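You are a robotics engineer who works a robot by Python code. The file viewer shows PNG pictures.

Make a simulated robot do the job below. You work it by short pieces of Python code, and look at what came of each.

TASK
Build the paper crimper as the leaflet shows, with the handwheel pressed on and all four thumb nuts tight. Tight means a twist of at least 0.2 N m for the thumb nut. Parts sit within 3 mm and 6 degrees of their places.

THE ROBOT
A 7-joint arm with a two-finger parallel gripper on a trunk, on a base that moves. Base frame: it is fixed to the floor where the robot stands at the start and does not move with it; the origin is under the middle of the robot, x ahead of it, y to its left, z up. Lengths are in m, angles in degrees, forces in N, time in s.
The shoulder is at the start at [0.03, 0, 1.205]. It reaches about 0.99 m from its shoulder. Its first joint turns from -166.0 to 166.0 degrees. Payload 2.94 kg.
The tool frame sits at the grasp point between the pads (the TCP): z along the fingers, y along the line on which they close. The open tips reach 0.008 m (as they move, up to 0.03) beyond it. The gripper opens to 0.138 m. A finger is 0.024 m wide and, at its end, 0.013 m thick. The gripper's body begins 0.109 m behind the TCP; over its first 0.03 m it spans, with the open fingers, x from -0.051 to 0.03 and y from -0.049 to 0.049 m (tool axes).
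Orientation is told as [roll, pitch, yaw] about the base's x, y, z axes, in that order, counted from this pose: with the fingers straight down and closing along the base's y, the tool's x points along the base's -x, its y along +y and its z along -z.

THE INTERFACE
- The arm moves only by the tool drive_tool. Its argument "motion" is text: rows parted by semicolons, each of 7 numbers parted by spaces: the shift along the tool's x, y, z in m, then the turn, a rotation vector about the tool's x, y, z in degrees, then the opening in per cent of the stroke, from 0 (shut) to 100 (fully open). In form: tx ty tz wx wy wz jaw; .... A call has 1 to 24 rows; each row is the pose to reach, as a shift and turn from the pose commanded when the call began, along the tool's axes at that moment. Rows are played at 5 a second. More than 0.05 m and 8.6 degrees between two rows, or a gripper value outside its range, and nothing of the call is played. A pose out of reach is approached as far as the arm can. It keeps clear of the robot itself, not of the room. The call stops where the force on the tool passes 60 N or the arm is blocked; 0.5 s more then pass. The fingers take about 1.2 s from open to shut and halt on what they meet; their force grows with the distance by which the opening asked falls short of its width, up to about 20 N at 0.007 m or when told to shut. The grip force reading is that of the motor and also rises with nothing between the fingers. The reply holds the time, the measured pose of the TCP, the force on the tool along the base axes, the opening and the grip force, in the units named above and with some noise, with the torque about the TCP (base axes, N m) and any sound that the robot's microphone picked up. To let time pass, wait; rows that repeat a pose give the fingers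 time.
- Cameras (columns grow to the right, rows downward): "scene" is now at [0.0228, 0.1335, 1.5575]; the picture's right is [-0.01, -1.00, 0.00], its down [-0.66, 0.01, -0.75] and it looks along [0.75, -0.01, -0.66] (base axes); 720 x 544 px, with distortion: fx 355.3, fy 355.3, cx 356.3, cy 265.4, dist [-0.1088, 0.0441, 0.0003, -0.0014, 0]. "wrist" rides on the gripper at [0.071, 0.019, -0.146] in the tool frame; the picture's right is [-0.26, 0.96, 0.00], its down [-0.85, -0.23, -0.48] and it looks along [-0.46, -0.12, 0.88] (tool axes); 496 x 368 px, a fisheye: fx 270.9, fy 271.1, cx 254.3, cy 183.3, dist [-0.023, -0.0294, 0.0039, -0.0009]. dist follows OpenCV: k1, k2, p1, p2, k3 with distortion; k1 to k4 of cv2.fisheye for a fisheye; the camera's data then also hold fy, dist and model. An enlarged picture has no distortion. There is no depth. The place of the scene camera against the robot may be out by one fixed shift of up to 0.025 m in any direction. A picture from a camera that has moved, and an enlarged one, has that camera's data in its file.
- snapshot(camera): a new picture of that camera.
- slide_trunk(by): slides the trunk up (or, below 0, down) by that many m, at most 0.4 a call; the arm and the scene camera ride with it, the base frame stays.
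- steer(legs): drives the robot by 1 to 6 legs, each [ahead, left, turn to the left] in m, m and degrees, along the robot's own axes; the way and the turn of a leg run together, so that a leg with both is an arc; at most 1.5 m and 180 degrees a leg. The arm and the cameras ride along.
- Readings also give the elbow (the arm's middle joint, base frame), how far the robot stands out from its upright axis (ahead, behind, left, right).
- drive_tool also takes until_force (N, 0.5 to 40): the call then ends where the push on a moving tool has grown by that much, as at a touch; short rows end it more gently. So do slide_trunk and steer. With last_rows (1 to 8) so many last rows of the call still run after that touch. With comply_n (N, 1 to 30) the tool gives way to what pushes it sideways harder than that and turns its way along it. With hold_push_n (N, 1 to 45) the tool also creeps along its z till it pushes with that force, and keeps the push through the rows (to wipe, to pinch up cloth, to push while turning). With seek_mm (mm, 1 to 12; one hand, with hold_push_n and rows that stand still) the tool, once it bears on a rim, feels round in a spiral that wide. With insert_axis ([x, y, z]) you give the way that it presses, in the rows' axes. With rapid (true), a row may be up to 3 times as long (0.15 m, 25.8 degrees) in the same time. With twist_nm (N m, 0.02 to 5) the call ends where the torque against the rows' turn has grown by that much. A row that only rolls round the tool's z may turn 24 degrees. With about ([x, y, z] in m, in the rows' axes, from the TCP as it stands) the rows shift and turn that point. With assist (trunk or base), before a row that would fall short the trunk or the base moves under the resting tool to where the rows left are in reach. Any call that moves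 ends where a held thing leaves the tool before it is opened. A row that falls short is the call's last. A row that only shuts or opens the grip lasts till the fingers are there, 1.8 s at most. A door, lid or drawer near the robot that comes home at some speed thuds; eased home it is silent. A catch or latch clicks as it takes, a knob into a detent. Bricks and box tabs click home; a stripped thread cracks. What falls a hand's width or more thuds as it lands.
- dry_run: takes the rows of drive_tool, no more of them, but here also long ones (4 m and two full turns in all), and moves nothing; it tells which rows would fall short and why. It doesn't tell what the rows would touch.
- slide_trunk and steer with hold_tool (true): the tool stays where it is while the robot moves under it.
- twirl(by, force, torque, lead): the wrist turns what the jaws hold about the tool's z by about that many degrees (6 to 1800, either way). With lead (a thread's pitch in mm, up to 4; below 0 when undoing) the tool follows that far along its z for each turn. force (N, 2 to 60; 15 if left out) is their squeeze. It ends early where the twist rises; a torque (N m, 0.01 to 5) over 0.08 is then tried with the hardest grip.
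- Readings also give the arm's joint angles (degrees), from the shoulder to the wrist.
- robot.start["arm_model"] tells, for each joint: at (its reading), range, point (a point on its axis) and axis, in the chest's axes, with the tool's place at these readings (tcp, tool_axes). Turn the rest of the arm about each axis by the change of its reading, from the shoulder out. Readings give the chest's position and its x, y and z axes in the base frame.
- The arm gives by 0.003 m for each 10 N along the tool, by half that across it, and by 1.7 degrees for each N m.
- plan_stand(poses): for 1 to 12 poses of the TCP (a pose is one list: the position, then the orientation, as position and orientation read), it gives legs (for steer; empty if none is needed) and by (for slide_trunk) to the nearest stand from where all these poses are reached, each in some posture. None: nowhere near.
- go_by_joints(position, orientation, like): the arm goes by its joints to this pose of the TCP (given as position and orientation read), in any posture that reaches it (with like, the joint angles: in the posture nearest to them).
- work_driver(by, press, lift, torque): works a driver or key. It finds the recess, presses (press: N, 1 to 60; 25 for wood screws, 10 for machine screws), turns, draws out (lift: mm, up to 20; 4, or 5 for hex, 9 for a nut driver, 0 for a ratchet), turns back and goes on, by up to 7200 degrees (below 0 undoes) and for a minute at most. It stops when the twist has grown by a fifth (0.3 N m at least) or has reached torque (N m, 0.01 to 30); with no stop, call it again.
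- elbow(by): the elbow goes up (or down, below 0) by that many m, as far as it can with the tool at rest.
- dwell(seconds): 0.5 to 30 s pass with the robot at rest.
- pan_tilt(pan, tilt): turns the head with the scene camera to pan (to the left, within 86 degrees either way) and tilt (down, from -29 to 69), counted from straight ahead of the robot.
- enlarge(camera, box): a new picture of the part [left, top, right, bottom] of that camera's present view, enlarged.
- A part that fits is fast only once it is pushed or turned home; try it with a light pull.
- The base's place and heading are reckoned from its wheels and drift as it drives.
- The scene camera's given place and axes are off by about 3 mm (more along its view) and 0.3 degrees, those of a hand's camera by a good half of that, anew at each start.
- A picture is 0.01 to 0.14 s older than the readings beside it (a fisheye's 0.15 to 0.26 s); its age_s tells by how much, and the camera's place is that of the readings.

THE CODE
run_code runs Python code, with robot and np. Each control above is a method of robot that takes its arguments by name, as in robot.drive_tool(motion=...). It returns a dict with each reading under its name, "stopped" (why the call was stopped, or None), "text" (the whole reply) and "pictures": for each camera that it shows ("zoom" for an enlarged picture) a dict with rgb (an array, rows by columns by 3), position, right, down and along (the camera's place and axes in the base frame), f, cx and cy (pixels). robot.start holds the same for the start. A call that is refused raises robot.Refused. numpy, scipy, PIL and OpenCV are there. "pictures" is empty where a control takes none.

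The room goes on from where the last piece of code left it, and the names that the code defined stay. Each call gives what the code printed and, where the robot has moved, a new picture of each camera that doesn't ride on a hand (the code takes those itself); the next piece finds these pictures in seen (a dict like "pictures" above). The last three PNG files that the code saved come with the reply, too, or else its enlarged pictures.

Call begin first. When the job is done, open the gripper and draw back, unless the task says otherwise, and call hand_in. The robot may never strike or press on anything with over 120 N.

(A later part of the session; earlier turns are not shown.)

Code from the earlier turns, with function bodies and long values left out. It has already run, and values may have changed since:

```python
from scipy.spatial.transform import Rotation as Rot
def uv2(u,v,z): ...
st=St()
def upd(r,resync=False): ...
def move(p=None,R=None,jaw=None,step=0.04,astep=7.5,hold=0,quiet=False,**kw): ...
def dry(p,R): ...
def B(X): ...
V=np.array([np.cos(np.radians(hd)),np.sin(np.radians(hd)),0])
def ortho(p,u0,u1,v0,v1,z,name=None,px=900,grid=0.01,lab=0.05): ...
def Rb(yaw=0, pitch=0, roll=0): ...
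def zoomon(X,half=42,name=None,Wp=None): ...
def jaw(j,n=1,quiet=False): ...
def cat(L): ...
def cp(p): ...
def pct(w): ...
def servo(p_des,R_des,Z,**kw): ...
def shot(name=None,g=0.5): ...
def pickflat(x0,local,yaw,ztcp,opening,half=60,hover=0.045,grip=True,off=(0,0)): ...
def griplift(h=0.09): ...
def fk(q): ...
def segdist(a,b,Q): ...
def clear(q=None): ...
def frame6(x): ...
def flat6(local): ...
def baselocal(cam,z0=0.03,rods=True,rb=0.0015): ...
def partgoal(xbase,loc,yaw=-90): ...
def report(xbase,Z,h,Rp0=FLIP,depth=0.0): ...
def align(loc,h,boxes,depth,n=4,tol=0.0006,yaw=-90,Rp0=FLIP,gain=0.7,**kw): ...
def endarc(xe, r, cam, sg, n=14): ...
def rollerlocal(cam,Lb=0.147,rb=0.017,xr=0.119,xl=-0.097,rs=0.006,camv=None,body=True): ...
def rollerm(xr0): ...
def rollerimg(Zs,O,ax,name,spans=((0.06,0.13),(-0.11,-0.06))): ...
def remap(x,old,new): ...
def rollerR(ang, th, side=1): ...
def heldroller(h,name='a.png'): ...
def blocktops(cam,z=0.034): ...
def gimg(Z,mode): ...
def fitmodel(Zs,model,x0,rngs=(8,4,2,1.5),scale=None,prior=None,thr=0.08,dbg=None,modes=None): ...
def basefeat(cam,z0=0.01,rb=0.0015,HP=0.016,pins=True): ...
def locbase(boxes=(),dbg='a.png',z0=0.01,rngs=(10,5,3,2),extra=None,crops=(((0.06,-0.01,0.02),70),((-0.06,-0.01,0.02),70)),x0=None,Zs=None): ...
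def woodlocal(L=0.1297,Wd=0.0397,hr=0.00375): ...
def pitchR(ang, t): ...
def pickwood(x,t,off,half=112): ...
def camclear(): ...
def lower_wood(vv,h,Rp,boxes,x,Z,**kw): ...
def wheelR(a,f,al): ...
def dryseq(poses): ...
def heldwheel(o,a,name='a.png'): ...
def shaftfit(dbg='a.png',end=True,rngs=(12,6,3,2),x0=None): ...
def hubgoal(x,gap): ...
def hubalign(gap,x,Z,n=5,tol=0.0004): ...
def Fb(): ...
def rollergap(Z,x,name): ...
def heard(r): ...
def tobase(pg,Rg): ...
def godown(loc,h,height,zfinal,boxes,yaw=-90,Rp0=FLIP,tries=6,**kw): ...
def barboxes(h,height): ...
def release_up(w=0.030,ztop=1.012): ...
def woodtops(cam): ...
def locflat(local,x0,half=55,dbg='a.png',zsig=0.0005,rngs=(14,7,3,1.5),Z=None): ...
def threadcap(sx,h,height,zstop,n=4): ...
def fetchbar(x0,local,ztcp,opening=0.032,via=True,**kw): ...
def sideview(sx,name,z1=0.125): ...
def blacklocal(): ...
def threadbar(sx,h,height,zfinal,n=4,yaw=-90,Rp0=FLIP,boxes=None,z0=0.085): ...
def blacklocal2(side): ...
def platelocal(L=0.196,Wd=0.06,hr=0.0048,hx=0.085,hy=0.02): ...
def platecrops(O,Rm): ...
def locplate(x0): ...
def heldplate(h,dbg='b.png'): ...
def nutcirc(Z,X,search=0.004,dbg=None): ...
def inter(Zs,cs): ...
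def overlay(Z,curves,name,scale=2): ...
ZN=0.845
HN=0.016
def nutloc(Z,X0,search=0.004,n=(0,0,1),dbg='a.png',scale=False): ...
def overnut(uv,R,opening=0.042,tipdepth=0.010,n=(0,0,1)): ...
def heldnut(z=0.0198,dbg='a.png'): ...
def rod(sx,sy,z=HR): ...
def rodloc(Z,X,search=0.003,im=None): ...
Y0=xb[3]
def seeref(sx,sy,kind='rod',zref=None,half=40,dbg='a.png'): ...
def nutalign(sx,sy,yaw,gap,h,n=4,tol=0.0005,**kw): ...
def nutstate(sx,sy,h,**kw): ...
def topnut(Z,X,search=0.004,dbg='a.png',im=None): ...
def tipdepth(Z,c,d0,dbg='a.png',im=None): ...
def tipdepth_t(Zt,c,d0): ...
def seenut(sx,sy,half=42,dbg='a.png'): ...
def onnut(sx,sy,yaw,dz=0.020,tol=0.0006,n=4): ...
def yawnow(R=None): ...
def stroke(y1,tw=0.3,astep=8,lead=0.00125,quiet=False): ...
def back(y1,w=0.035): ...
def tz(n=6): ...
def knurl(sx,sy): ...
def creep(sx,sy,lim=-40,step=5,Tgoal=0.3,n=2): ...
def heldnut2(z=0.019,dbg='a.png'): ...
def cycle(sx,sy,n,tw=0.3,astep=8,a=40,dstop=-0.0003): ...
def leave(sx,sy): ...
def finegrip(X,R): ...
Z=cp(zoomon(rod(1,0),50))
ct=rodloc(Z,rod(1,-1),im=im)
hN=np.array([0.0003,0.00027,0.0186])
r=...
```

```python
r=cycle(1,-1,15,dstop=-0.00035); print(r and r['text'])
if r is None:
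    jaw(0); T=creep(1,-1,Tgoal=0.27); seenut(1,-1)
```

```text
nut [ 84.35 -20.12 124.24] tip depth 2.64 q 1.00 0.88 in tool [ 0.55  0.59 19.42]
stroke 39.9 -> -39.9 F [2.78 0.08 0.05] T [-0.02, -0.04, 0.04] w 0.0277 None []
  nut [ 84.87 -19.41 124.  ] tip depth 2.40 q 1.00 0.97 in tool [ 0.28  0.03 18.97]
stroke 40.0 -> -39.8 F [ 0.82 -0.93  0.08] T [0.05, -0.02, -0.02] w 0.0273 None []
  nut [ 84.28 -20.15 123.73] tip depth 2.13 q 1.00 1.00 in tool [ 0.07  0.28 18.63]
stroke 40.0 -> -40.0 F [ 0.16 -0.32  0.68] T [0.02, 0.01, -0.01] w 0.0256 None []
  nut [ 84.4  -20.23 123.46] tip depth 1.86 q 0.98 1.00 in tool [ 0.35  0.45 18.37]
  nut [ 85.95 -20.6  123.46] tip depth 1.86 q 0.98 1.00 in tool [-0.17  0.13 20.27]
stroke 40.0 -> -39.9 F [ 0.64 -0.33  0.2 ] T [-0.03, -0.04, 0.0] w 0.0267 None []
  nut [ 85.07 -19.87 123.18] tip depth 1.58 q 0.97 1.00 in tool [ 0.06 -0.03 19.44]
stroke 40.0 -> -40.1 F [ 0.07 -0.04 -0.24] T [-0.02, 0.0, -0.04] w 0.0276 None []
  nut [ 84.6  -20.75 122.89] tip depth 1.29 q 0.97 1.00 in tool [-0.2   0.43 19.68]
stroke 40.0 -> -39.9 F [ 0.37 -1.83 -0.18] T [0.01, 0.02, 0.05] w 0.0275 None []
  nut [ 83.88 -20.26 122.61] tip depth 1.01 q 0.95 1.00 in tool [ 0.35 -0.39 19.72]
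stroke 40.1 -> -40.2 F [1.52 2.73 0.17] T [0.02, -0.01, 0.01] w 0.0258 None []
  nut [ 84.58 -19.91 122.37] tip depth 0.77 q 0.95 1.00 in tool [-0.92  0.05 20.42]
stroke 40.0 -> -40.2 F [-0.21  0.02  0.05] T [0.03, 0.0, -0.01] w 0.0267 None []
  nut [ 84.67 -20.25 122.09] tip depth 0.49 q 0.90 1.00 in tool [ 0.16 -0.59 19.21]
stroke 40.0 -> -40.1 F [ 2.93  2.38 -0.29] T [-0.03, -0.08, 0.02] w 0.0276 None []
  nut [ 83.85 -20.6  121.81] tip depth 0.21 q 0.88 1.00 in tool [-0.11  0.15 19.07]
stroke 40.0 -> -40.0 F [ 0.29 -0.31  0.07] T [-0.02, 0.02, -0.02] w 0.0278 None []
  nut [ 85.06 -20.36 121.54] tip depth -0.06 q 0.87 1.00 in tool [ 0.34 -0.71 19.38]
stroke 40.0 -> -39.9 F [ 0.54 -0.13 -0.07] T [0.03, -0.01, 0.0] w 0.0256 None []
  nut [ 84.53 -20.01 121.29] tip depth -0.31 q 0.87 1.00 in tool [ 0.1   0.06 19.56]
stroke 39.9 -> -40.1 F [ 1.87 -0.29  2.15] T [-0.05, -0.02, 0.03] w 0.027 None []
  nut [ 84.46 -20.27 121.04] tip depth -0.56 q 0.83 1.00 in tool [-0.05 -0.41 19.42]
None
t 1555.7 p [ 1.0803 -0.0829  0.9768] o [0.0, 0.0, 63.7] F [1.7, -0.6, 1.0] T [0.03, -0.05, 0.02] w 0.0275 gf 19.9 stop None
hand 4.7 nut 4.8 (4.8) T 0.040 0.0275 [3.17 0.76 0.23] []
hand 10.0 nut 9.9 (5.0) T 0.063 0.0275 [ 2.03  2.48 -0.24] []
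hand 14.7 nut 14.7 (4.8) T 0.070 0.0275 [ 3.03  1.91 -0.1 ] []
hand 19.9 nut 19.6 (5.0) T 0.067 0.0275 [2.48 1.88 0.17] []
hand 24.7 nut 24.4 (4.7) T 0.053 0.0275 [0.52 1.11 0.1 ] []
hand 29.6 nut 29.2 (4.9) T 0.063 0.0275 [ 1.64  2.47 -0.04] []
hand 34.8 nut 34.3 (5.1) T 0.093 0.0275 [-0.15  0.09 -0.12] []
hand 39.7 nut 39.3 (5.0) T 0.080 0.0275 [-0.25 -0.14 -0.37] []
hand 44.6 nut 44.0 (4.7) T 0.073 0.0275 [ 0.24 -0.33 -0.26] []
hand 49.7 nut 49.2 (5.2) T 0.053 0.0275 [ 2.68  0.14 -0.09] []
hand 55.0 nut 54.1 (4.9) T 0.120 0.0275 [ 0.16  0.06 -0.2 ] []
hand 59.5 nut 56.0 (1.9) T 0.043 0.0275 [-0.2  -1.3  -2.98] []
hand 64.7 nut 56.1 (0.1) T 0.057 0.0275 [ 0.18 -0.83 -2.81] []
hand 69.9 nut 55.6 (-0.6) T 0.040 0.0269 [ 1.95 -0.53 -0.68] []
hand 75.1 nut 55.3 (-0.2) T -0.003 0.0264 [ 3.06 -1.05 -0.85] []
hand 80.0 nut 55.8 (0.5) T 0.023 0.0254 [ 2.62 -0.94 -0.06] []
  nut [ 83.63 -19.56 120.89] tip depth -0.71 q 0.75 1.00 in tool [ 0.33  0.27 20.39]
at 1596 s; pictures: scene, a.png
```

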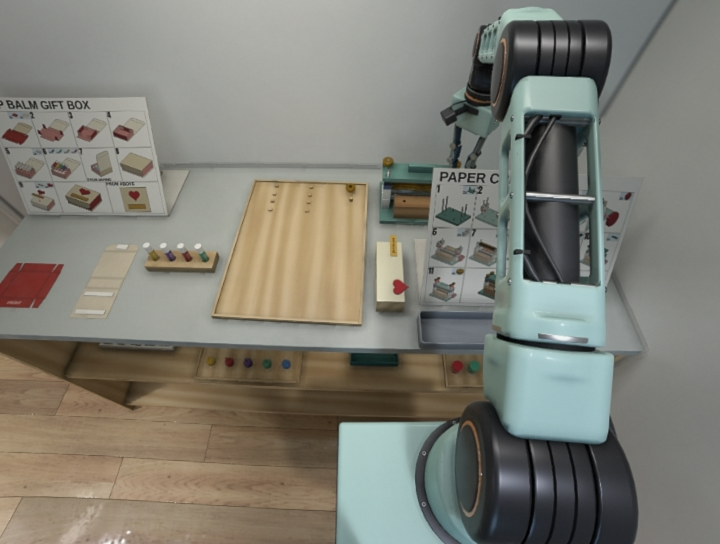

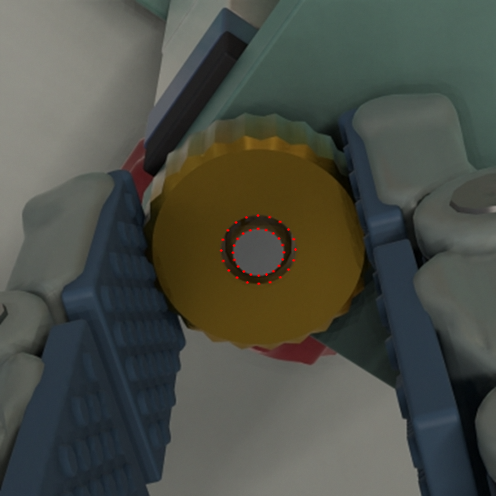

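```python
def finish(sx,sy,tries=3):
    for k in range(tries):
        y=yawnow(st.cR)+45; back(y); onnut(sx,sy,y,dz=0.019,n=3); jaw(0); T=creep(sx,sy,step=3,Tgoal=0.26)
        if T>0.26:
            creep(sx,sy,lim=yawnow(st.cR)-3,step=1,Tgoal=0.42,n=4); seenut(sx,sy); return True
    return False
print(finish(1,-1,2))
```

```text
nut [ 84.66 -19.62 120.91] tip depth -0.69 q 0.78 1.00 in tool [ 0.01 -0.62 19.57]
t 1600.5 p [ 1.0807 -0.0828  0.9774] o [0.1, 0.0, 28.7] F [0.7, -0.6, 0.2] T [0.01, -0.01, -0.06] w 0.0256 gf 19.8 stop None
hand 2.7 nut 1.7 (1.7) T 0.120 0.0256 [ 2.63  2.12 -0.04] []
hand 5.5 nut 4.2 (2.5) T 0.107 0.0256 [ 2.81  0.3  -0.2 ] []
hand 8.8 nut 7.3 (3.2) T 0.100 0.0256 [2.56 0.1  0.01] []
hand 11.5 nut 10.4 (3.0) T 0.093 0.0256 [ 2.42 -0.04 -0.09] []
hand 14.5 nut 13.2 (2.8) T 0.103 0.0256 [ 2.98 -0.19 -0.04] []
hand 17.8 nut 16.3 (3.2) T 0.113 0.0256 [ 2.84 -0.14  0.08] []
hand 20.7 nut 19.2 (2.8) T 0.100 0.0256 [ 0.4  -0.53  0.01] []
hand 23.8 nut 22.1 (3.0) T 0.137 0.0256 [ 2.68 -0.13  0.13] []
hand 26.7 nut 25.3 (3.1) T 0.117 0.0256 [ 2.51 -0.11 -0.09] []
hand 29.5 nut 27.9 (2.6) T 0.127 0.0256 [ 0.34 -0.27  0.14] []
hand 32.7 nut 31.0 (3.1) T 0.133 0.0256 [2.51 0.05 0.34] []
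hand 35.4 nut 33.9 (3.0) T 0.117 0.0256 [ 0.03 -0.05  0.36] []
hand 38.6 nut 36.6 (2.7) T 0.127 0.0256 [ 0.09 -0.29 -0.12] []
hand 41.6 nut 39.9 (3.3) T 0.127 0.0256 [ 0.15  0.07 -0.05] []
hand 44.7 nut 42.6 (2.7) T 0.147 0.0256 [ 0.19 -0.01  0.18] []
  nut [ 84.28 -19.59 120.81] tip depth -0.79 q 0.77 1.00 in tool [-0.57 -0.03 19.24]
  nut [ 84.08 -19.42 120.8 ] tip depth -0.80 q 0.77 1.00 in tool [-0.05 -0.13 20.24]
  nut [ 85.32 -19.61 120.81] tip depth -0.79 q 0.77 1.00 in tool [ 0.14 -0.02 18.49]
t 1639.6 p [ 1.0813 -0.083   0.9751] o [-0.2, -0.2, 28.5] F [0.2, 0.1, -0.1] T [-0.02, -0.01, -0.01] w 0.0257 gf 19.4 stop None
hand 2.6 nut 2.7 (2.7) T 0.147 0.0257 [ 0.26  0.21 -0.11] []
hand 5.9 nut 5.9 (3.2) T 0.160 0.0257 [2.44 0.14 0.02] []
hand 8.7 nut 8.8 (2.9) T 0.170 0.0257 [ 3.    0.39 -0.12] []
hand 11.6 nut 11.9 (3.1) T 0.183 0.0257 [ 2.69 -0.09  0.28] []
hand 14.8 nut 15.0 (3.1) T 0.160 0.0257 [0.17 0.08 0.26] []
hand 17.5 nut 17.8 (2.7) T 0.137 0.0257 [ 0.13 -0.12 -0.31] []
hand 20.8 nut 21.1 (3.3) T 0.183 0.0257 [ 0.05 -0.03 -0.24] []
hand 23.8 nut 23.8 (2.8) T 0.190 0.0262 [ 2.3   0.03 -0.44] []
hand 26.6 nut 26.7 (2.9) T 0.187 0.0262 [2.38 0.13 0.23] []
hand 29.8 nut 29.7 (3.0) T 0.173 0.0262 [ 2.56 -0.35 -0.11] []
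hand 32.8 nut 32.8 (3.0) T 0.187 0.0262 [ 3.2  -0.19 -0.04] []
hand 35.5 nut 35.6 (2.8) T 0.183 0.0262 [ 2.93 -0.02  0.1 ] []
hand 38.7 nut 38.0 (2.5) T 0.187 0.0262 [ 3.02 -0.13  0.01] []
hand 41.8 nut 39.7 (1.7) T 0.123 0.0262 [ 3.06 -0.31  0.  ] []
hand 44.8 nut 40.2 (0.5) T 0.183 0.0266 [ 0.35 -1.14  0.23] []
False
at 1674 s; pictures: scene, a.png
```

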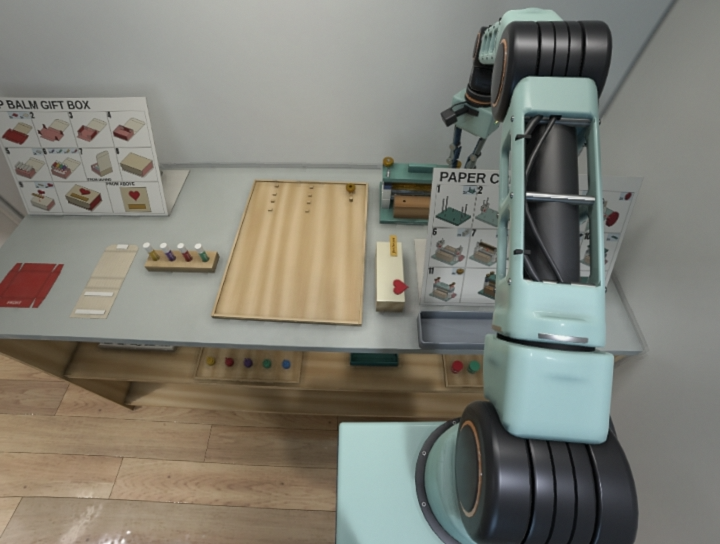

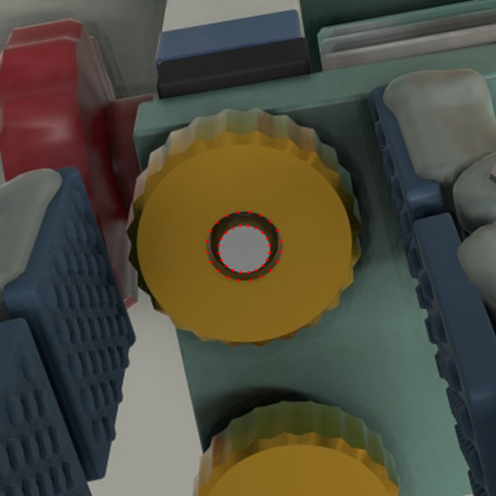

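```python
back(12); onnut(1,-1,12,dz=0.019,n=3); jaw(0); T=creep(1,-1,lim=-12,step=2,Tgoal=0.26)
if T>0.26: creep(1,-1,lim=yawnow(st.cR)-3,step=1,Tgoal=0.42,n=4)
seenut(1,-1);
```

```text
nut [ 84.04 -19.67 120.72] tip depth -0.88 q 0.75 1.00 in tool [ 0.56  0.77 18.83]
  nut [ 84.13 -19.08 120.72] tip depth -0.88 q 0.75 1.00 in tool [ 0.35 -0.09 19.51]
t 1678.2 p [ 1.081  -0.0821  0.9764] o [0.0, -0.1, 35.8] F [2.5, 1.2, -0.6] T [-0.02, -0.04, -0.03] w 0.0256 gf 19.6 stop None
hand 2.0 nut 0.4 (0.4) T 0.107 0.0256 [2.65 1.17 0.1 ] []
hand 4.1 nut 1.4 (1.1) T 0.207 0.0256 [2.13 2.44 0.04] []
hand 5.9 nut 3.1 (1.7) T 0.210 0.026 [2.65 0.5  0.22] []
hand 8.0 nut 4.4 (1.3) T 0.197 0.026 [ 2.04  0.71 -0.05] []
hand 10.1 nut 5.4 (1.0) T 0.163 0.026 [ 2.56  2.   -0.38] []
hand 12.0 nut 6.3 (0.9) T 0.210 0.0265 [2.62 2.3  0.42] []
hand 13.9 nut 7.0 (0.7) T 0.150 0.0265 [2.29 0.47 0.52] []
hand 15.7 nut 7.8 (0.7) T 0.153 0.0265 [2.51 2.27 0.42] []
hand 17.8 nut 8.3 (0.5) T 0.153 0.0268 [ 2.71  0.55 -0.3 ] []
hand 19.5 nut 9.1 (0.7) T 0.160 0.0268 [2.81 0.55 0.  ] []
hand 21.8 nut 10.1 (1.0) T 0.153 0.0271 [ 0.4  -0.15 -0.12] []
hand 24.0 nut 10.7 (0.6) T 0.130 0.0271 [1.92 1.67 0.16] []
  nut [ 84.87 -18.7  120.68] tip depth -0.92 q 0.77 1.00 in tool [-0.46  0.14 19.82]
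at 1706 s; pictures: scene, a.png
```

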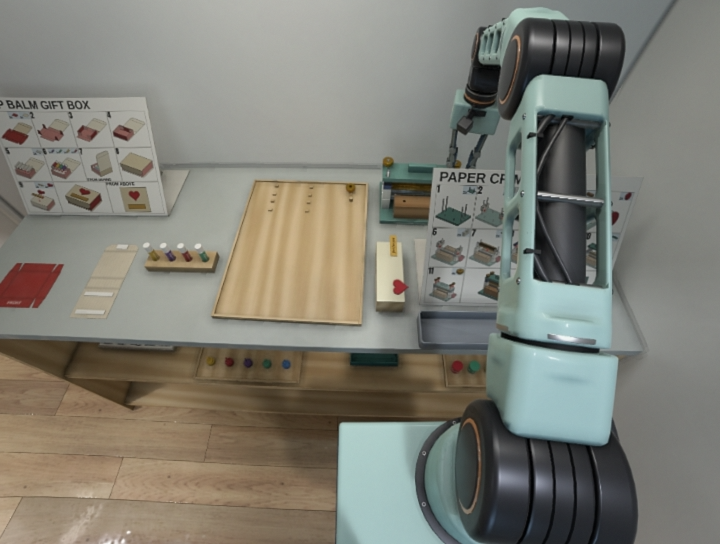

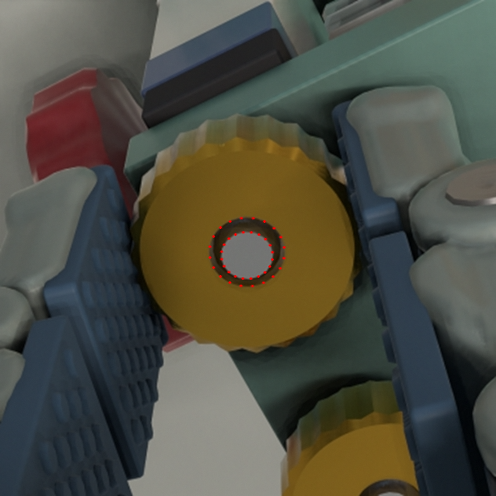

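```python
back(2); onnut(1,-1,2,dz=0.0185,n=3); jaw(0); k0=knurl(1,-1); y0=yawnow()
r=move(st.cp,Rot.from_euler('z',-12,degrees=True).as_matrix()@st.cR,astep=3,twist_nm=0.3); print([robot.dwell(seconds=0.5)['wrist_torque'][2] for i in range(6)],heard(r))
k1=knurl(1,-1); print('hand',y0-yawnow(),'nut',(k0-k1)%15); seenut(1,-1);
```

```text
nut [ 84.48 -20.31 120.7 ] tip depth -0.90 q 0.75 1.00 in tool [-0.53 -0.8  19.35]
  nut [ 84.84 -19.39 120.68] tip depth -0.92 q 0.77 1.00 in tool [-0.51  0.01 18.33]
t 1710.0 p [ 1.0809 -0.0826  0.9754] o [0.2, -0.3, 26.0] F [0.0, -0.4, 1.0] T [-0.05, -0.01, -0.09] w 0.026 gf 19.9 stop None
!! stopped in row 3: the torque grew by the amount asked; the commanded pose is now the measured one []
t 1711.5 p [ 1.081  -0.0826  0.9754] o [0.2, -0.3, 22.6] F [-0.6, -0.5, 0.6] T [0.01, -0.02, -0.11] w 0.0256 gf 20.0 stop stopped in row 3: the torque grew by the amount asked; the commanded pose is now the measured one
[-0.02, -0.05, -0.02, -0.04, -0.06, -0.02] []
hand 3.0999999999999943 nut 1.2218550558183163
  nut [ 85.31 -19.09 120.69] tip depth -0.91 q 0.75 1.00 in tool [-0.3   0.29 18.27]
at 1716 s; pictures: scene, a.png
```

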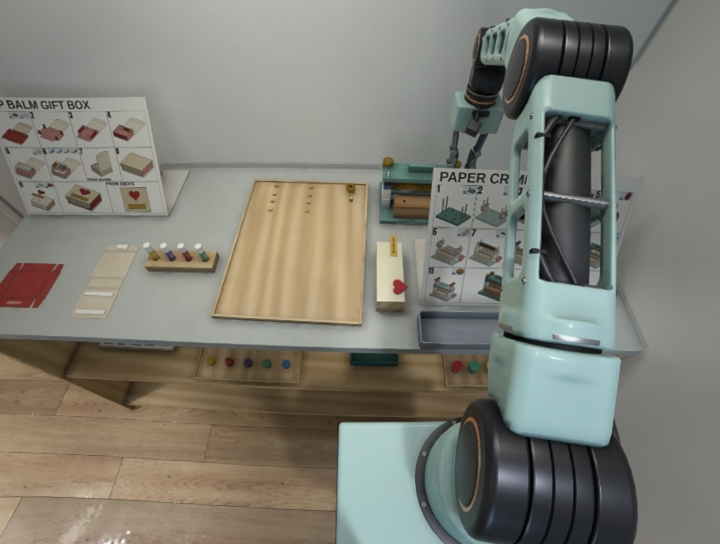

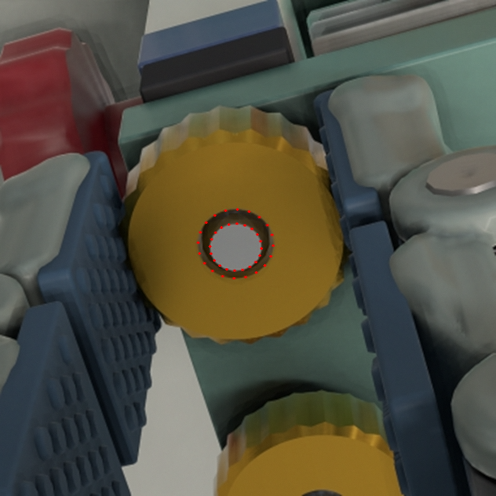

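```python
def quick(sx,sy,ang=10,astep=2.5):
    k0=knurl(sx,sy); y0=yawnow()
    r=move(st.cp,Rot.from_euler('z',-ang,degrees=True).as_matrix()@st.cR,astep=astep,twist_nm=0.55); Ts=[robot.dwell(seconds=0.5)['wrist_torque'][2] for i in range(6)]; print(Ts,heard(r))
    cp0,cR0=st.cp.copy(),st.cR.copy(); k1=knurl(sx,sy); st.cp,st.cR=cp0,cR0; print('hand %.1f'%(y0-yawnow()),'nut %.1f'%((k0-k1+2)%15-2),'w',st.r['gripper_width']); return np.mean(Ts)
T=quick(1,-1); seenut(1,-1);
```

```text
t 1717.5 p [ 1.0809 -0.0826  0.9748] o [0.2, -0.1, 13.6] F [-0.1, -0.6, -0.1] T [-0.03, 0.01, 0.32] w 0.0263 gf 19.8 stop None
[0.17, 0.13, 0.1, 0.1, 0.13, 0.09] []
hand 9.6 nut 4.1 w 0.0263
  nut [ 84.76 -19.79 120.69] tip depth -0.91 q 0.75 1.00 in tool [ 0.5   0.32 17.96]
at 1722 s; pictures: scene, a.png
```

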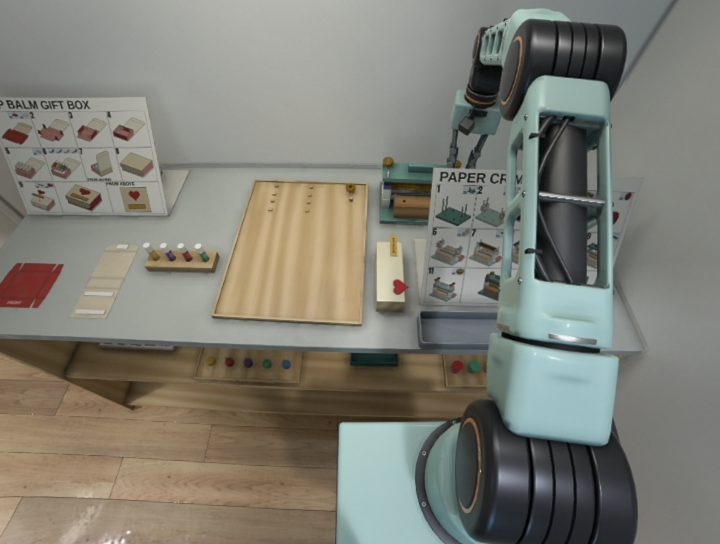

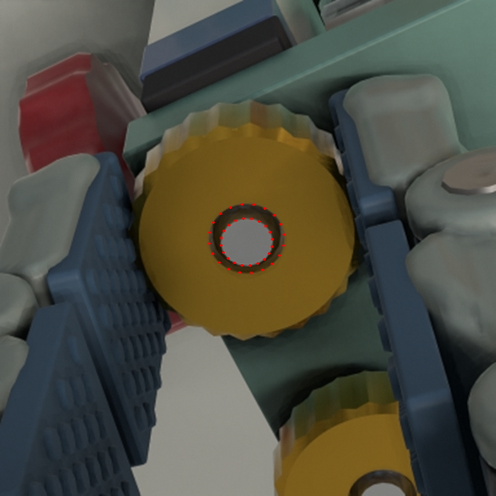

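```python
back(-4); onnut(1,-1,-4,dz=0.019,n=3); jaw(0); T=creep(1,-1,lim=-12,step=1,Tgoal=0.42,n=4)
seenut(1,-1);
```

```text
nut [ 84.85 -19.93 120.69] tip depth -0.91 q 0.78 1.00 in tool [ 0.48  0.24 17.84]
  nut [ 84.08 -20.2  120.7 ] tip depth -0.90 q 0.77 1.00 in tool [-0.47  0.33 18.7 ]
  nut [ 84.24 -20.35 120.68] tip depth -0.92 q 0.80 1.00 in tool [ 0.2   0.19 19.37]
t 1726.1 p [ 1.0796 -0.082   0.9768] o [0.1, -0.2, 19.5] F [-0.2, -0.4, 0.1] T [0.03, 0.05, 0.02] w 0.0257 gf 19.3 stop None
hand 0.7 nut 0.5 (0.5) T 0.140 0.0257 [ 2.8   0.15 -0.18] []
hand 1.4 nut 0.8 (0.3) T 0.140 0.0257 [2.98 1.6  0.  ] []
hand 2.6 nut 1.5 (0.7) T 0.156 0.0257 [3.1  1.51 0.17] []
hand 3.3 nut 2.0 (0.5) T 0.140 0.0257 [2.74 1.65 0.13] []
hand 4.5 nut 2.7 (0.7) T 0.172 0.0262 [ 3.07 -0.29  0.07] []
hand 5.3 nut 3.4 (0.7) T 0.162 0.0262 [ 3.23  0.17 -0.1 ] []
hand 6.7 nut 3.9 (0.5) T 0.162 0.0262 [ 3.45 -0.22  0.13] []
hand 7.5 nut 4.8 (0.8) T 0.156 0.0262 [ 2.63 -0.57  0.1 ] []
  nut [ 84.3  -20.06 120.67] tip depth -0.93 q 0.77 1.00 in tool [ 0.14  0.22 19.64]
at 1752 s; pictures: scene, a.png
```

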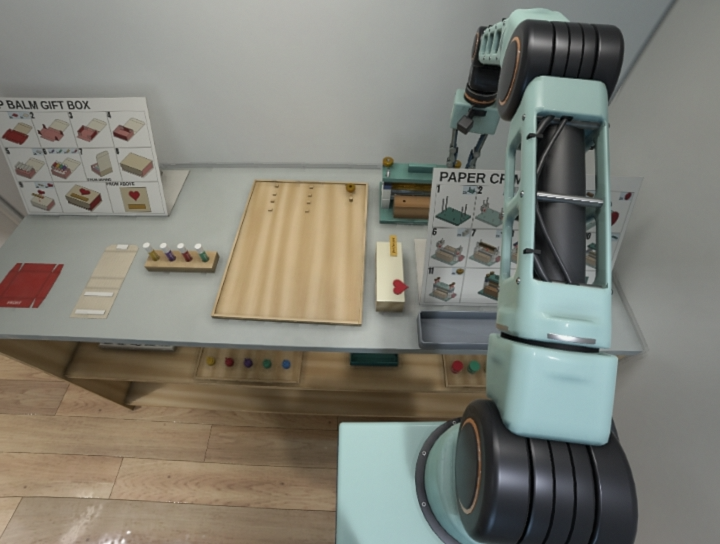

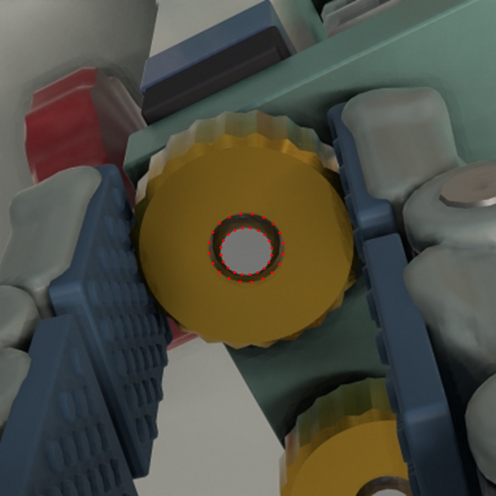

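```python
back(-8); onnut(1,-1,-8,dz=0.019,n=3); k0=knurl(1,-1); y0=yawnow()
r=robot.twirl(by=15,force=60,torque=0.3,lead=1.25); print(r['text']); upd(r,True); st.jaw=pct(r['gripper_width'])
k1=knurl(1,-1); print('hand %.1f'%(y0-yawnow()),'nut %.1f'%((k0-k1+2)%15-2)); seenut(1,-1);
```

```text
nut [ 84.6  -19.9  120.67] tip depth -0.93 q 0.78 1.00 in tool [-0.22 -0.12 19.65]
t: 1765.1
position: [1.08, -0.0829, 0.9763]
orientation: [0.0, -0.1, 12.5]
wrist_force: [0.4, 0.9, -0.2]
mean force: [-0.1, -0.12, 0.07]
wrist_torque: [0.05, 0.0, -0.02]
gripper_width: 0.0393
finger_force: 0.0
joint angles: [8.5, 58.2, -1.2, 55.8, 0.9, 65.9, 4.2]
elbow: [0.7592, -0.1781, 1.3597]
trunk travel left (down, up): [-0.419, 0.035]
robot x, y, heading: [0.4238, -0.2896, 26.2]
stands out: [0.733, 0.283, 0.283, 0.283]
chest position: [0.4244, -0.2878, 1.1986]
chest axes: [[0.898, 0.44, 0.0], [-0.44, 0.898, 0.0], [0.0, 0.0, 1.0]]
head pan, tilt: [0.0, 55.1]
fingers rolled: 1.0
strokes: 2
stopped: the twist at the wrist rose to the torque asked for
hand 2.9 nut 0.5
  nut [ 84.57 -20.09 120.67] tip depth -0.93 q 0.78 1.00 in tool [ 0.01  0.29 19.28]
at 1766 s; pictures: scene, a.png
```

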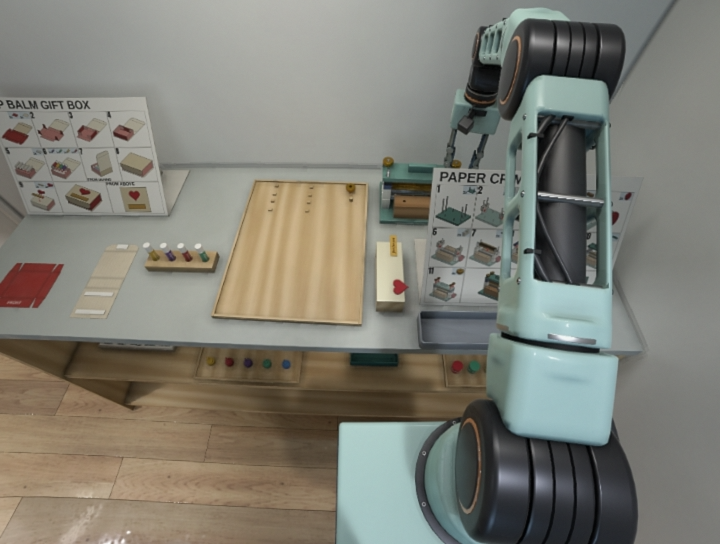

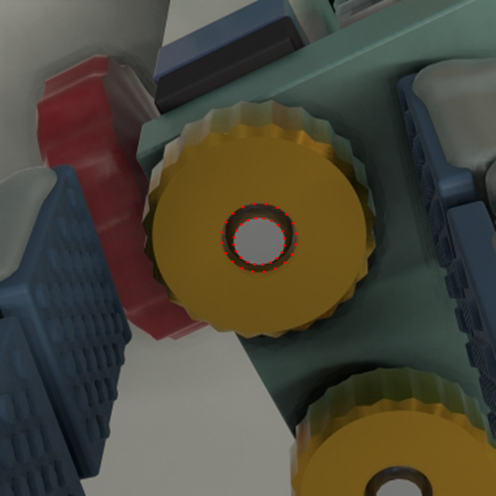

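```python
move(R=Rb(Y0-9),jaw=pct(0.035),quiet=True); onnut(1,-1,-9,dz=0.019,n=3); jaw(0); T=creep(1,-1,lim=-14,step=1,Tgoal=0.42,n=4)
seenut(1,-1);
```

```text
nut [ 84.82 -20.09 120.68] tip depth -0.92 q 0.80 1.00 in tool [-0.16  0.25 19.63]
t 1768.0 p [ 1.08   -0.0829  0.9763] o [-0.1, -0.2, 14.4] F [0.4, 1.4, 0.3] T [-0.03, 0.05, 0.01] w 0.0252 gf 20.1 stop None
hand 0.5 nut 0.4 (0.4) T 0.130 0.0252 [0.19 0.09 0.15] []
hand 1.5 nut 0.9 (0.5) T 0.138 0.0252 [-0.06  0.13  0.07] []
hand 2.5 nut 1.5 (0.5) T 0.176 0.0252 [ 0.5  -0.24  0.16] []
hand 3.6 nut 2.2 (0.7) T 0.162 0.0252 [0.32 0.28 0.17] []
hand 4.4 nut 2.9 (0.7) T 0.148 0.0252 [-0.08 -0.05  0.  ] []
  nut [ 84.94 -19.83 120.67] tip depth -0.93 q 0.78 1.00 in tool [-0.07  0.3  19.41]
at 1784 s; pictures: scene, a.png
```

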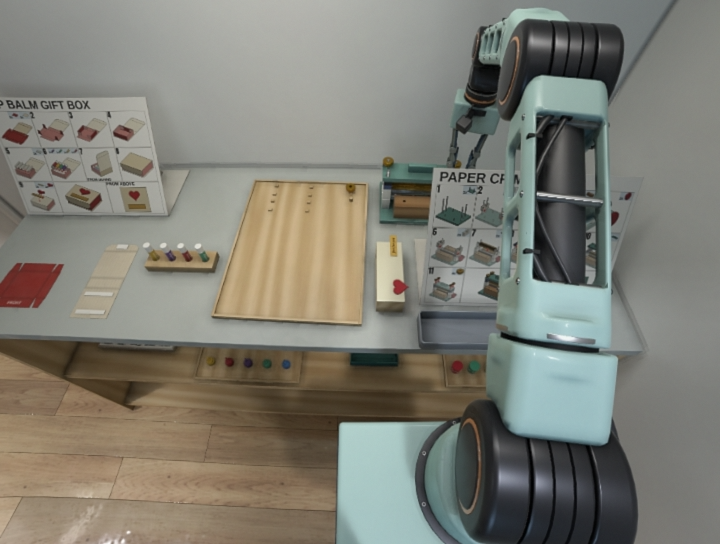

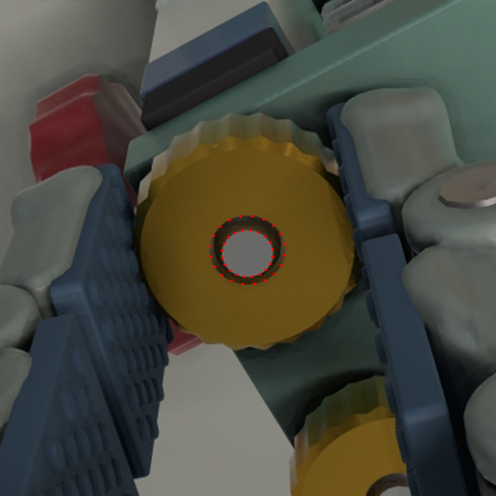

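```python
def slowturn(sx,sy,n=6,ang=6,astep=0.4,Tgoal=0.26):
    """slow strokes on the flats; st.flat = hand yaw at which the grip is square"""
    tot=0
    for i in range(n):
        slip=st.flat-yawnow(st.cR)
        if slip>3.5 or yawnow(st.cR)-ang<-40 or st.jaw>0:
            y=st.flat+0.5
            if y<-20: y+=45; st.flat+=45
            back(y); onnut(sx,sy,y,dz=0.019,n=3); jaw(0,quiet=True)
        cp0,cR0=st.cp.copy(),st.cR.copy(); k0=knurl(sx,sy); st.cp,st.cR=cp0,cR0; y0=yawnow()
        r=move(st.cp,Rot.from_euler('z',-ang,degrees=True).as_matrix()@st.cR,astep=astep,quiet=True); T1=r['wrist_torque'][2]; T=tz(4)
        cp0,cR0=st.cp.copy(),st.cR.copy(); k1=knurl(sx,sy); st.cp,st.cR=cp0,cR0
        dk=(k0-k1+2)%15-2; tot+=dk; st.flat-=dk
        print('yaw %.1f hand %.1f nut %.1f total %.1f T end %.2f rest %.3f'%(yawnow(),y0-yawnow(),dk,tot,T1,T),r['gripper_width'],Fb(),heard(r))
        if T>Tgoal or heard(r): return True
    return False
st.flat=-9-2.9
print(slowturn(1,-1,7)); seenut(1,-1);
```

```text
yaw -19.9 hand 6.1 nut 3.3 total 3.3 T end 0.37 rest 0.165 0.0261 [ 2.68  0.06 -0.22] []
  nut [ 84.47 -19.43 120.65] tip depth -0.95 q 0.80 1.00 in tool [-0.3  -0.59 19.38]
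  nut [ 84.77 -19.27 120.66] tip depth -0.94 q 0.80 1.00 in tool [-0.38 -0.48 19.21]
  nut [ 84.92 -20.48 120.66] tip depth -0.94 q 0.80 1.00 in tool [ 0.8   0.78 17.79]
yaw -20.5 hand 5.7 nut 3.1 total 6.4 T end 0.40 rest 0.168 0.026 [-0.38  0.01 -0.32] []
yaw -26.5 hand 6.0 nut 3.1 total 9.5 T end 0.38 rest 0.152 0.0264 [-3.06  0.09  0.37] []
  nut [ 84.3  -19.93 120.67] tip depth -0.93 q 0.73 1.00 in tool [-0.09  1.6  19.17]
  nut [ 85.17 -20.22 120.65] tip depth -0.95 q 0.77 1.00 in tool [-0.1   0.29 20.41]
  nut [ 84.99 -20.2  120.65] tip depth -0.95 q 0.75 1.00 in tool [ 0.46 -0.65 17.88]
yaw 18.8 hand 5.2 nut 2.7 total 12.2 T end 0.36 rest 0.312 0.0257 [0.69 2.54 1.93] []
True
  nut [ 84.48 -19.38 120.65] tip depth -0.95 q 0.75 1.00 in tool [ 0.02  0.19 18.36]
at 1820 s; pictures: scene, a.png
```

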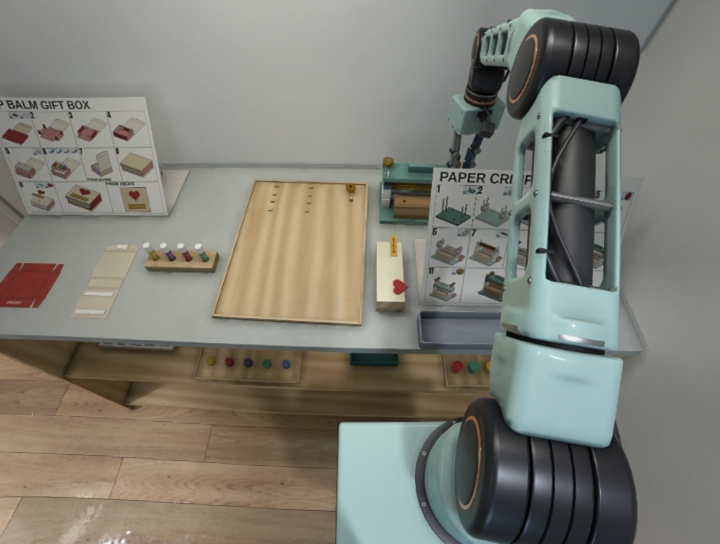

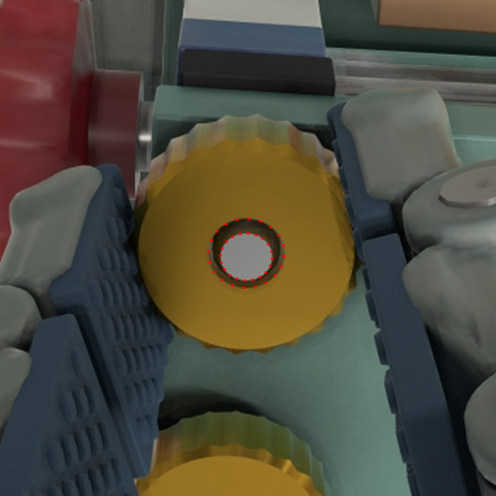

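```python
T=creep(1,-1,lim=yawnow(st.cR)-3,step=1,Tgoal=0.42,n=4)
leave(1,-1)
move(uv2(0.36,0.955,1.04),Rb(0),quiet=True); move(uv2(0.266,0.96,1.0),Rb(0),jaw=pct(0.042),quiet=True)
W=shot('w.png'); Z=cp(zoomon(uv2(0.268,1.0,0.84),50)); X4=nutloc(Z,uv2(0.266,1.011,ZN),search=0.005,dbg=None); print(B(X4))
ortho(Z,0.22,0.33,0.945,1.055,0.833,'a.png',px=700,grid=0.005,lab=0.02)
for y in (0,-90,90,180):
    print(y,dry(X4+[0,0,0.0195],Rb(y)))
```

```text
hand 1.0 nut 0.1 (0.1) T 0.324 0.0257 [0.82 2.32 1.87] []
hand 2.2 nut -0.1 (-0.1) T 0.312 0.0265 [1.04 2.9  0.35] []
hand 3.2 nut -0.2 (-0.1) T 0.310 0.0265 [2.55 1.21 0.34] []
knurl 7.0978179739134974
  nut [ 85.29 -20.68 120.64] tip depth -0.96 q 0.75 1.00 in tool [-0.3  -0.46 17.72]
None
t 1834.9 p [ 1.0797 -0.083   1.0389] o [-0.2, -0.2, 39.4] F [-1.1, 0.7, 0.5] T [-0.03, -0.01, -0.02] w 0.0345 gf 0.2 stop None
nut r 4.360 inl 1.00 dz -1.37 | R 12.494 inl 0.78 dz 0.83 | off [-0.   -0.01  0.  ]
[0.2655 1.0109 0.845 ]
0 would fall short: row 1 (row 1: the arm is stretched; short by 0.078 m and 0.0 degrees; no clear posture reaches the last pose from here; it does with the base 0.1 m ahead and 0.0 to the left; it does with the tool turned by [28.0, -10.0, 0.0] degrees about the base axes; with assist the robot looks for a place from which the rows are in reach)
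-90 would fall short: row 1 (row 1: the arm is stretched; short by 0.075 m and 46.0 degrees; no clear posture reaches the last pose from here; it does with the base 0.1 m ahead and 0.0 to the left; it does with the tool turned by [28.0, -10.0, 0.0] degrees about the base axes; with assist the robot looks for a place from which the rows are in reach)
90 would fall short: row 1 (row 1: the arm is stretched; short by 0.075 m and 46.0 degrees; no clear posture reaches the last pose from here; it does with the base 0.1 m ahead and 0.0 to the left; it does with the tool turned by [13.0, -27.0, 0.0] degrees about the base axes; with assist the robot looks for a place from which the rows are in reach)
180 would fall short: row 1 (row 1: the arm is stretched; short by 0.068 m and 85.0 degrees; no clear posture reaches the last pose from here; it does with the base 0.1 m ahead and 0.0 to the left; it does with the tool turned by [28.0, -10.0, 0.0] degrees about the base axes; with assist the robot looks for a place from which the rows are in reach)
at 1838 s; pictures: scene, w.png, a.png
```

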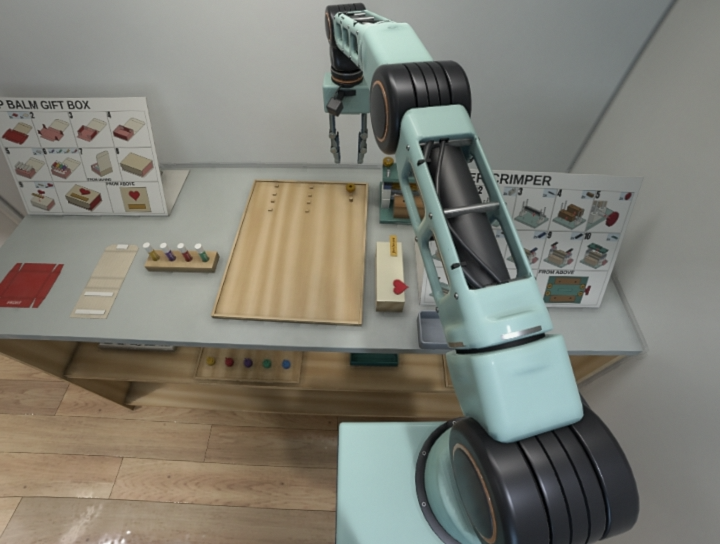

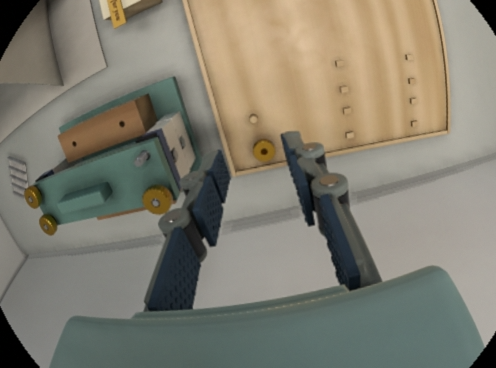

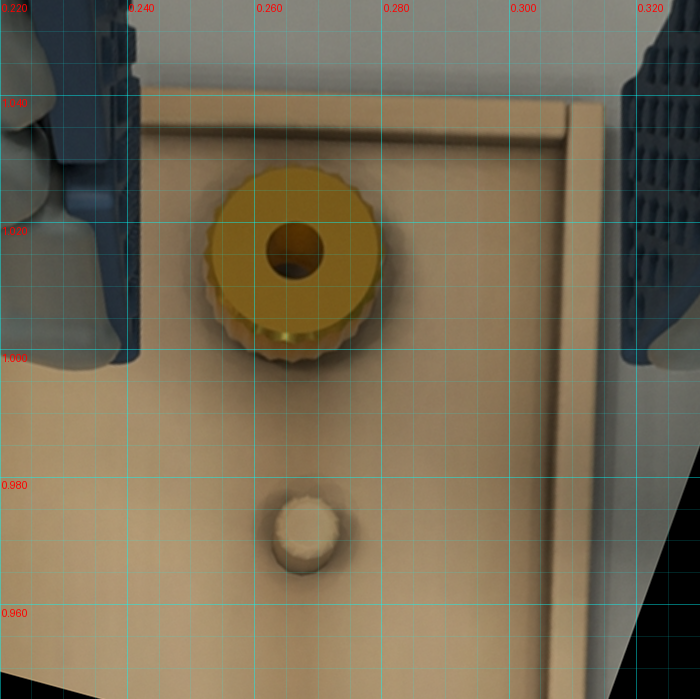

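```python
for t in(-7,-9,-11,-13):
    R4=pitchR(13.8,t); ax=-R4[:,2]
    print(t,ax@V,dryseq([(X4+ax*0.12,R4),(X4+ax*0.085,R4),(X4+ax*0.05,R4),(X4+ax*0.017,R4)])[:150])
```

```text
-7 -0.11835149705081804 every row is in reach
-9 -0.15191887155989375 every row is in reach
-11 -0.18530115632528193 every row is in reach
-13 -0.21845768017514278 every row is in reach
at 1838 s; pictures: scene
```

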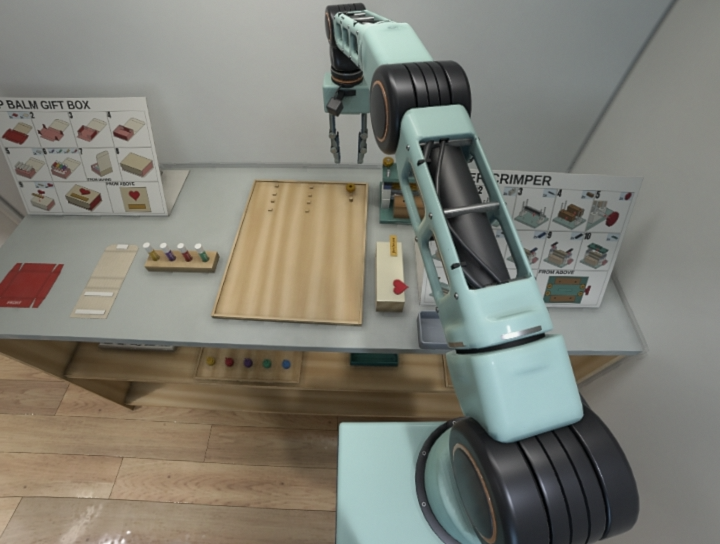

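```python
R4=pitchR(13.8,-9)
X,Z=overnut((0.2655,1.011),R4); W=shot('w.png'); print(clear(),st.r['joint angles'])
```

```text
nut r 4.418 inl 1.00 dz 1.56 | R 12.599 inl 0.80 dz 2.03 | off [0.04 0.02 0.  ]
nut in tool [-0.9812 -1.2939 50.6871] [0.2658 1.011  0.845 ]
nut r 4.393 inl 1.00 dz 0.52 | R 12.541 inl 0.80 dz 1.11 | off [0.04 0.03 0.  ]
nut in tool [ 0.0857  1.4665 37.6994] [0.2653 1.011  0.845 ]
nut r 4.383 inl 1.00 dz 0.10 | R 12.529 inl 0.73 dz 0.95 | off [0.05 0.05 0.  ]
nut in tool [ 0.5131 -0.2355 36.9734] [0.2655 1.0112 0.845 ]
nut r 4.383 inl 1.00 dz 0.12 | R 12.512 inl 0.77 dz 0.72 | off [0.04 0.02 0.  ]
t 1844.8 p [1.0266 0.1847 0.8655] o [-0.1, -9.0, 38.7] F [0.4, 0.3, -1.1] T [0.03, 0.0, 0.02] w 0.0416 gf 0.0 stop None
nut r 4.401 inl 1.00 dz 0.75 | R 12.577 inl 0.83 dz 1.44 | off [0.05 0.02 0.  ]
nut in tool [-0.6226  0.2294 20.4542]
{'upper': np.float64(0.235), 'fore': np.float64(0.155), 'hand': np.float64(0.233), 'cam': np.float64(0.205), 'wrist': array([0.276, 0.968, 1.134]), 'elbow': array([0.359, 0.643, 1.24 ])} [-11.5, 78.0, 3.4, 35.2, -4.0, 57.9, 1.3]
at 1846 s; pictures: scene, a.png, w.png
```

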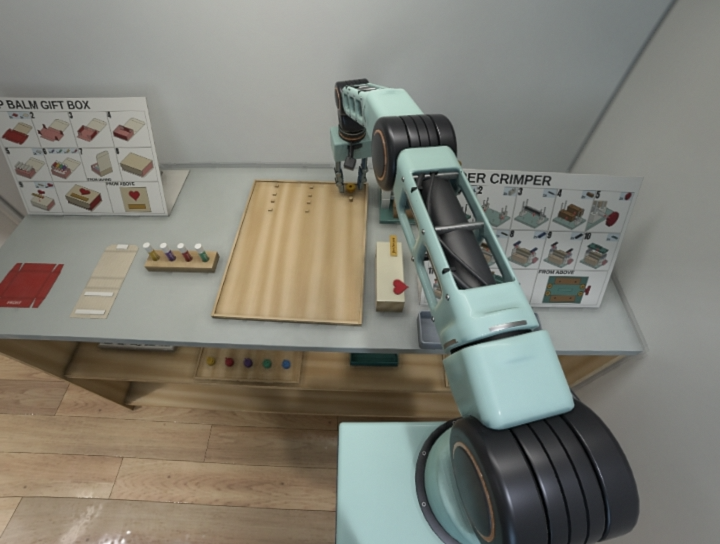

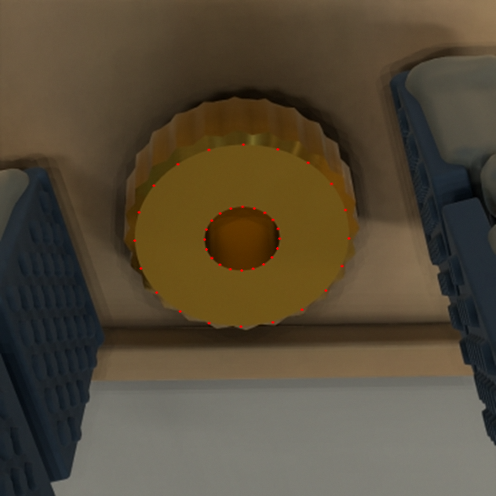

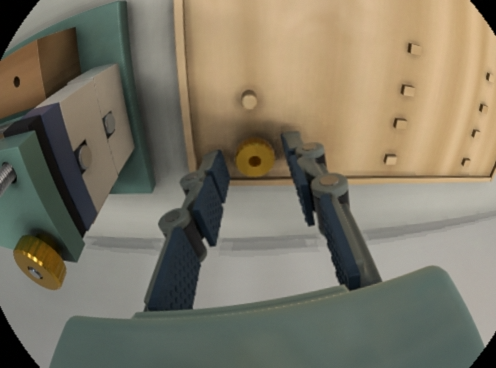

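```python
jaw(0,quiet=True); jaw(0); p0=st.cp.copy(); z0=st.p[2]
move(st.cp+[0,0,0.015],step=0.004,quiet=True); move(st.cp+[0,0,0.04]-0.008*V,step=0.015)
shot(); zoomon(st.p+st.R@[0,0,0.02],42,'b.png')
pn=p0+uv2(0.21,0.85,0)-uv2(0.2655,1.011,0)
move(pn+[0,0,0.055],quiet=True); move(pn+[0,0,0.007],step=0.01,quiet=True); shot()
r=move(st.cp+[0,0,-0.012],step=0.001,until_force=2.5); print(z0,st.p[2],r['stopped'])
shot(); zoomon(st.p+st.R@[0,0,0.02],42,'a.png');
```

```text
t 1846.6 p [1.0266 0.1845 0.8653] o [-0.1, -9.0, 38.7] F [0.5, -0.6, -0.3] T [0.01, 0.01, 0.02] w 0.0269 gf 19.8 stop None
t 1848.8 p [1.0195 0.1817 0.9212] o [-0.1, -9.0, 38.7] F [0.3, 0.0, -0.2] T [-0.03, -0.01, 0.0] w 0.0269 gf 19.4 stop None
!! stopped in row 9: the force on the tool changed by as much as was asked; the commanded pose now lies on the row's line, as far along as the tool got []
t 1854.8 p [0.8558 0.1679 0.8642] o [-0.2, -9.2, 38.7] F [0.2, 0.1, 0.3] T [0.01, -0.02, -0.01] w 0.0269 gf 19.5 stop stopped in row 9: the force on the tool changed by as much as was asked; the commanded pose now lies on the row's line, as far along as the tool got
0.8653 0.8642 stopped in row 9: the force on the tool changed by as much as was asked; the commanded pose now lies on the row's line, as far along as the tool got
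at 1855 s; pictures: scene, b.png, a.png
```

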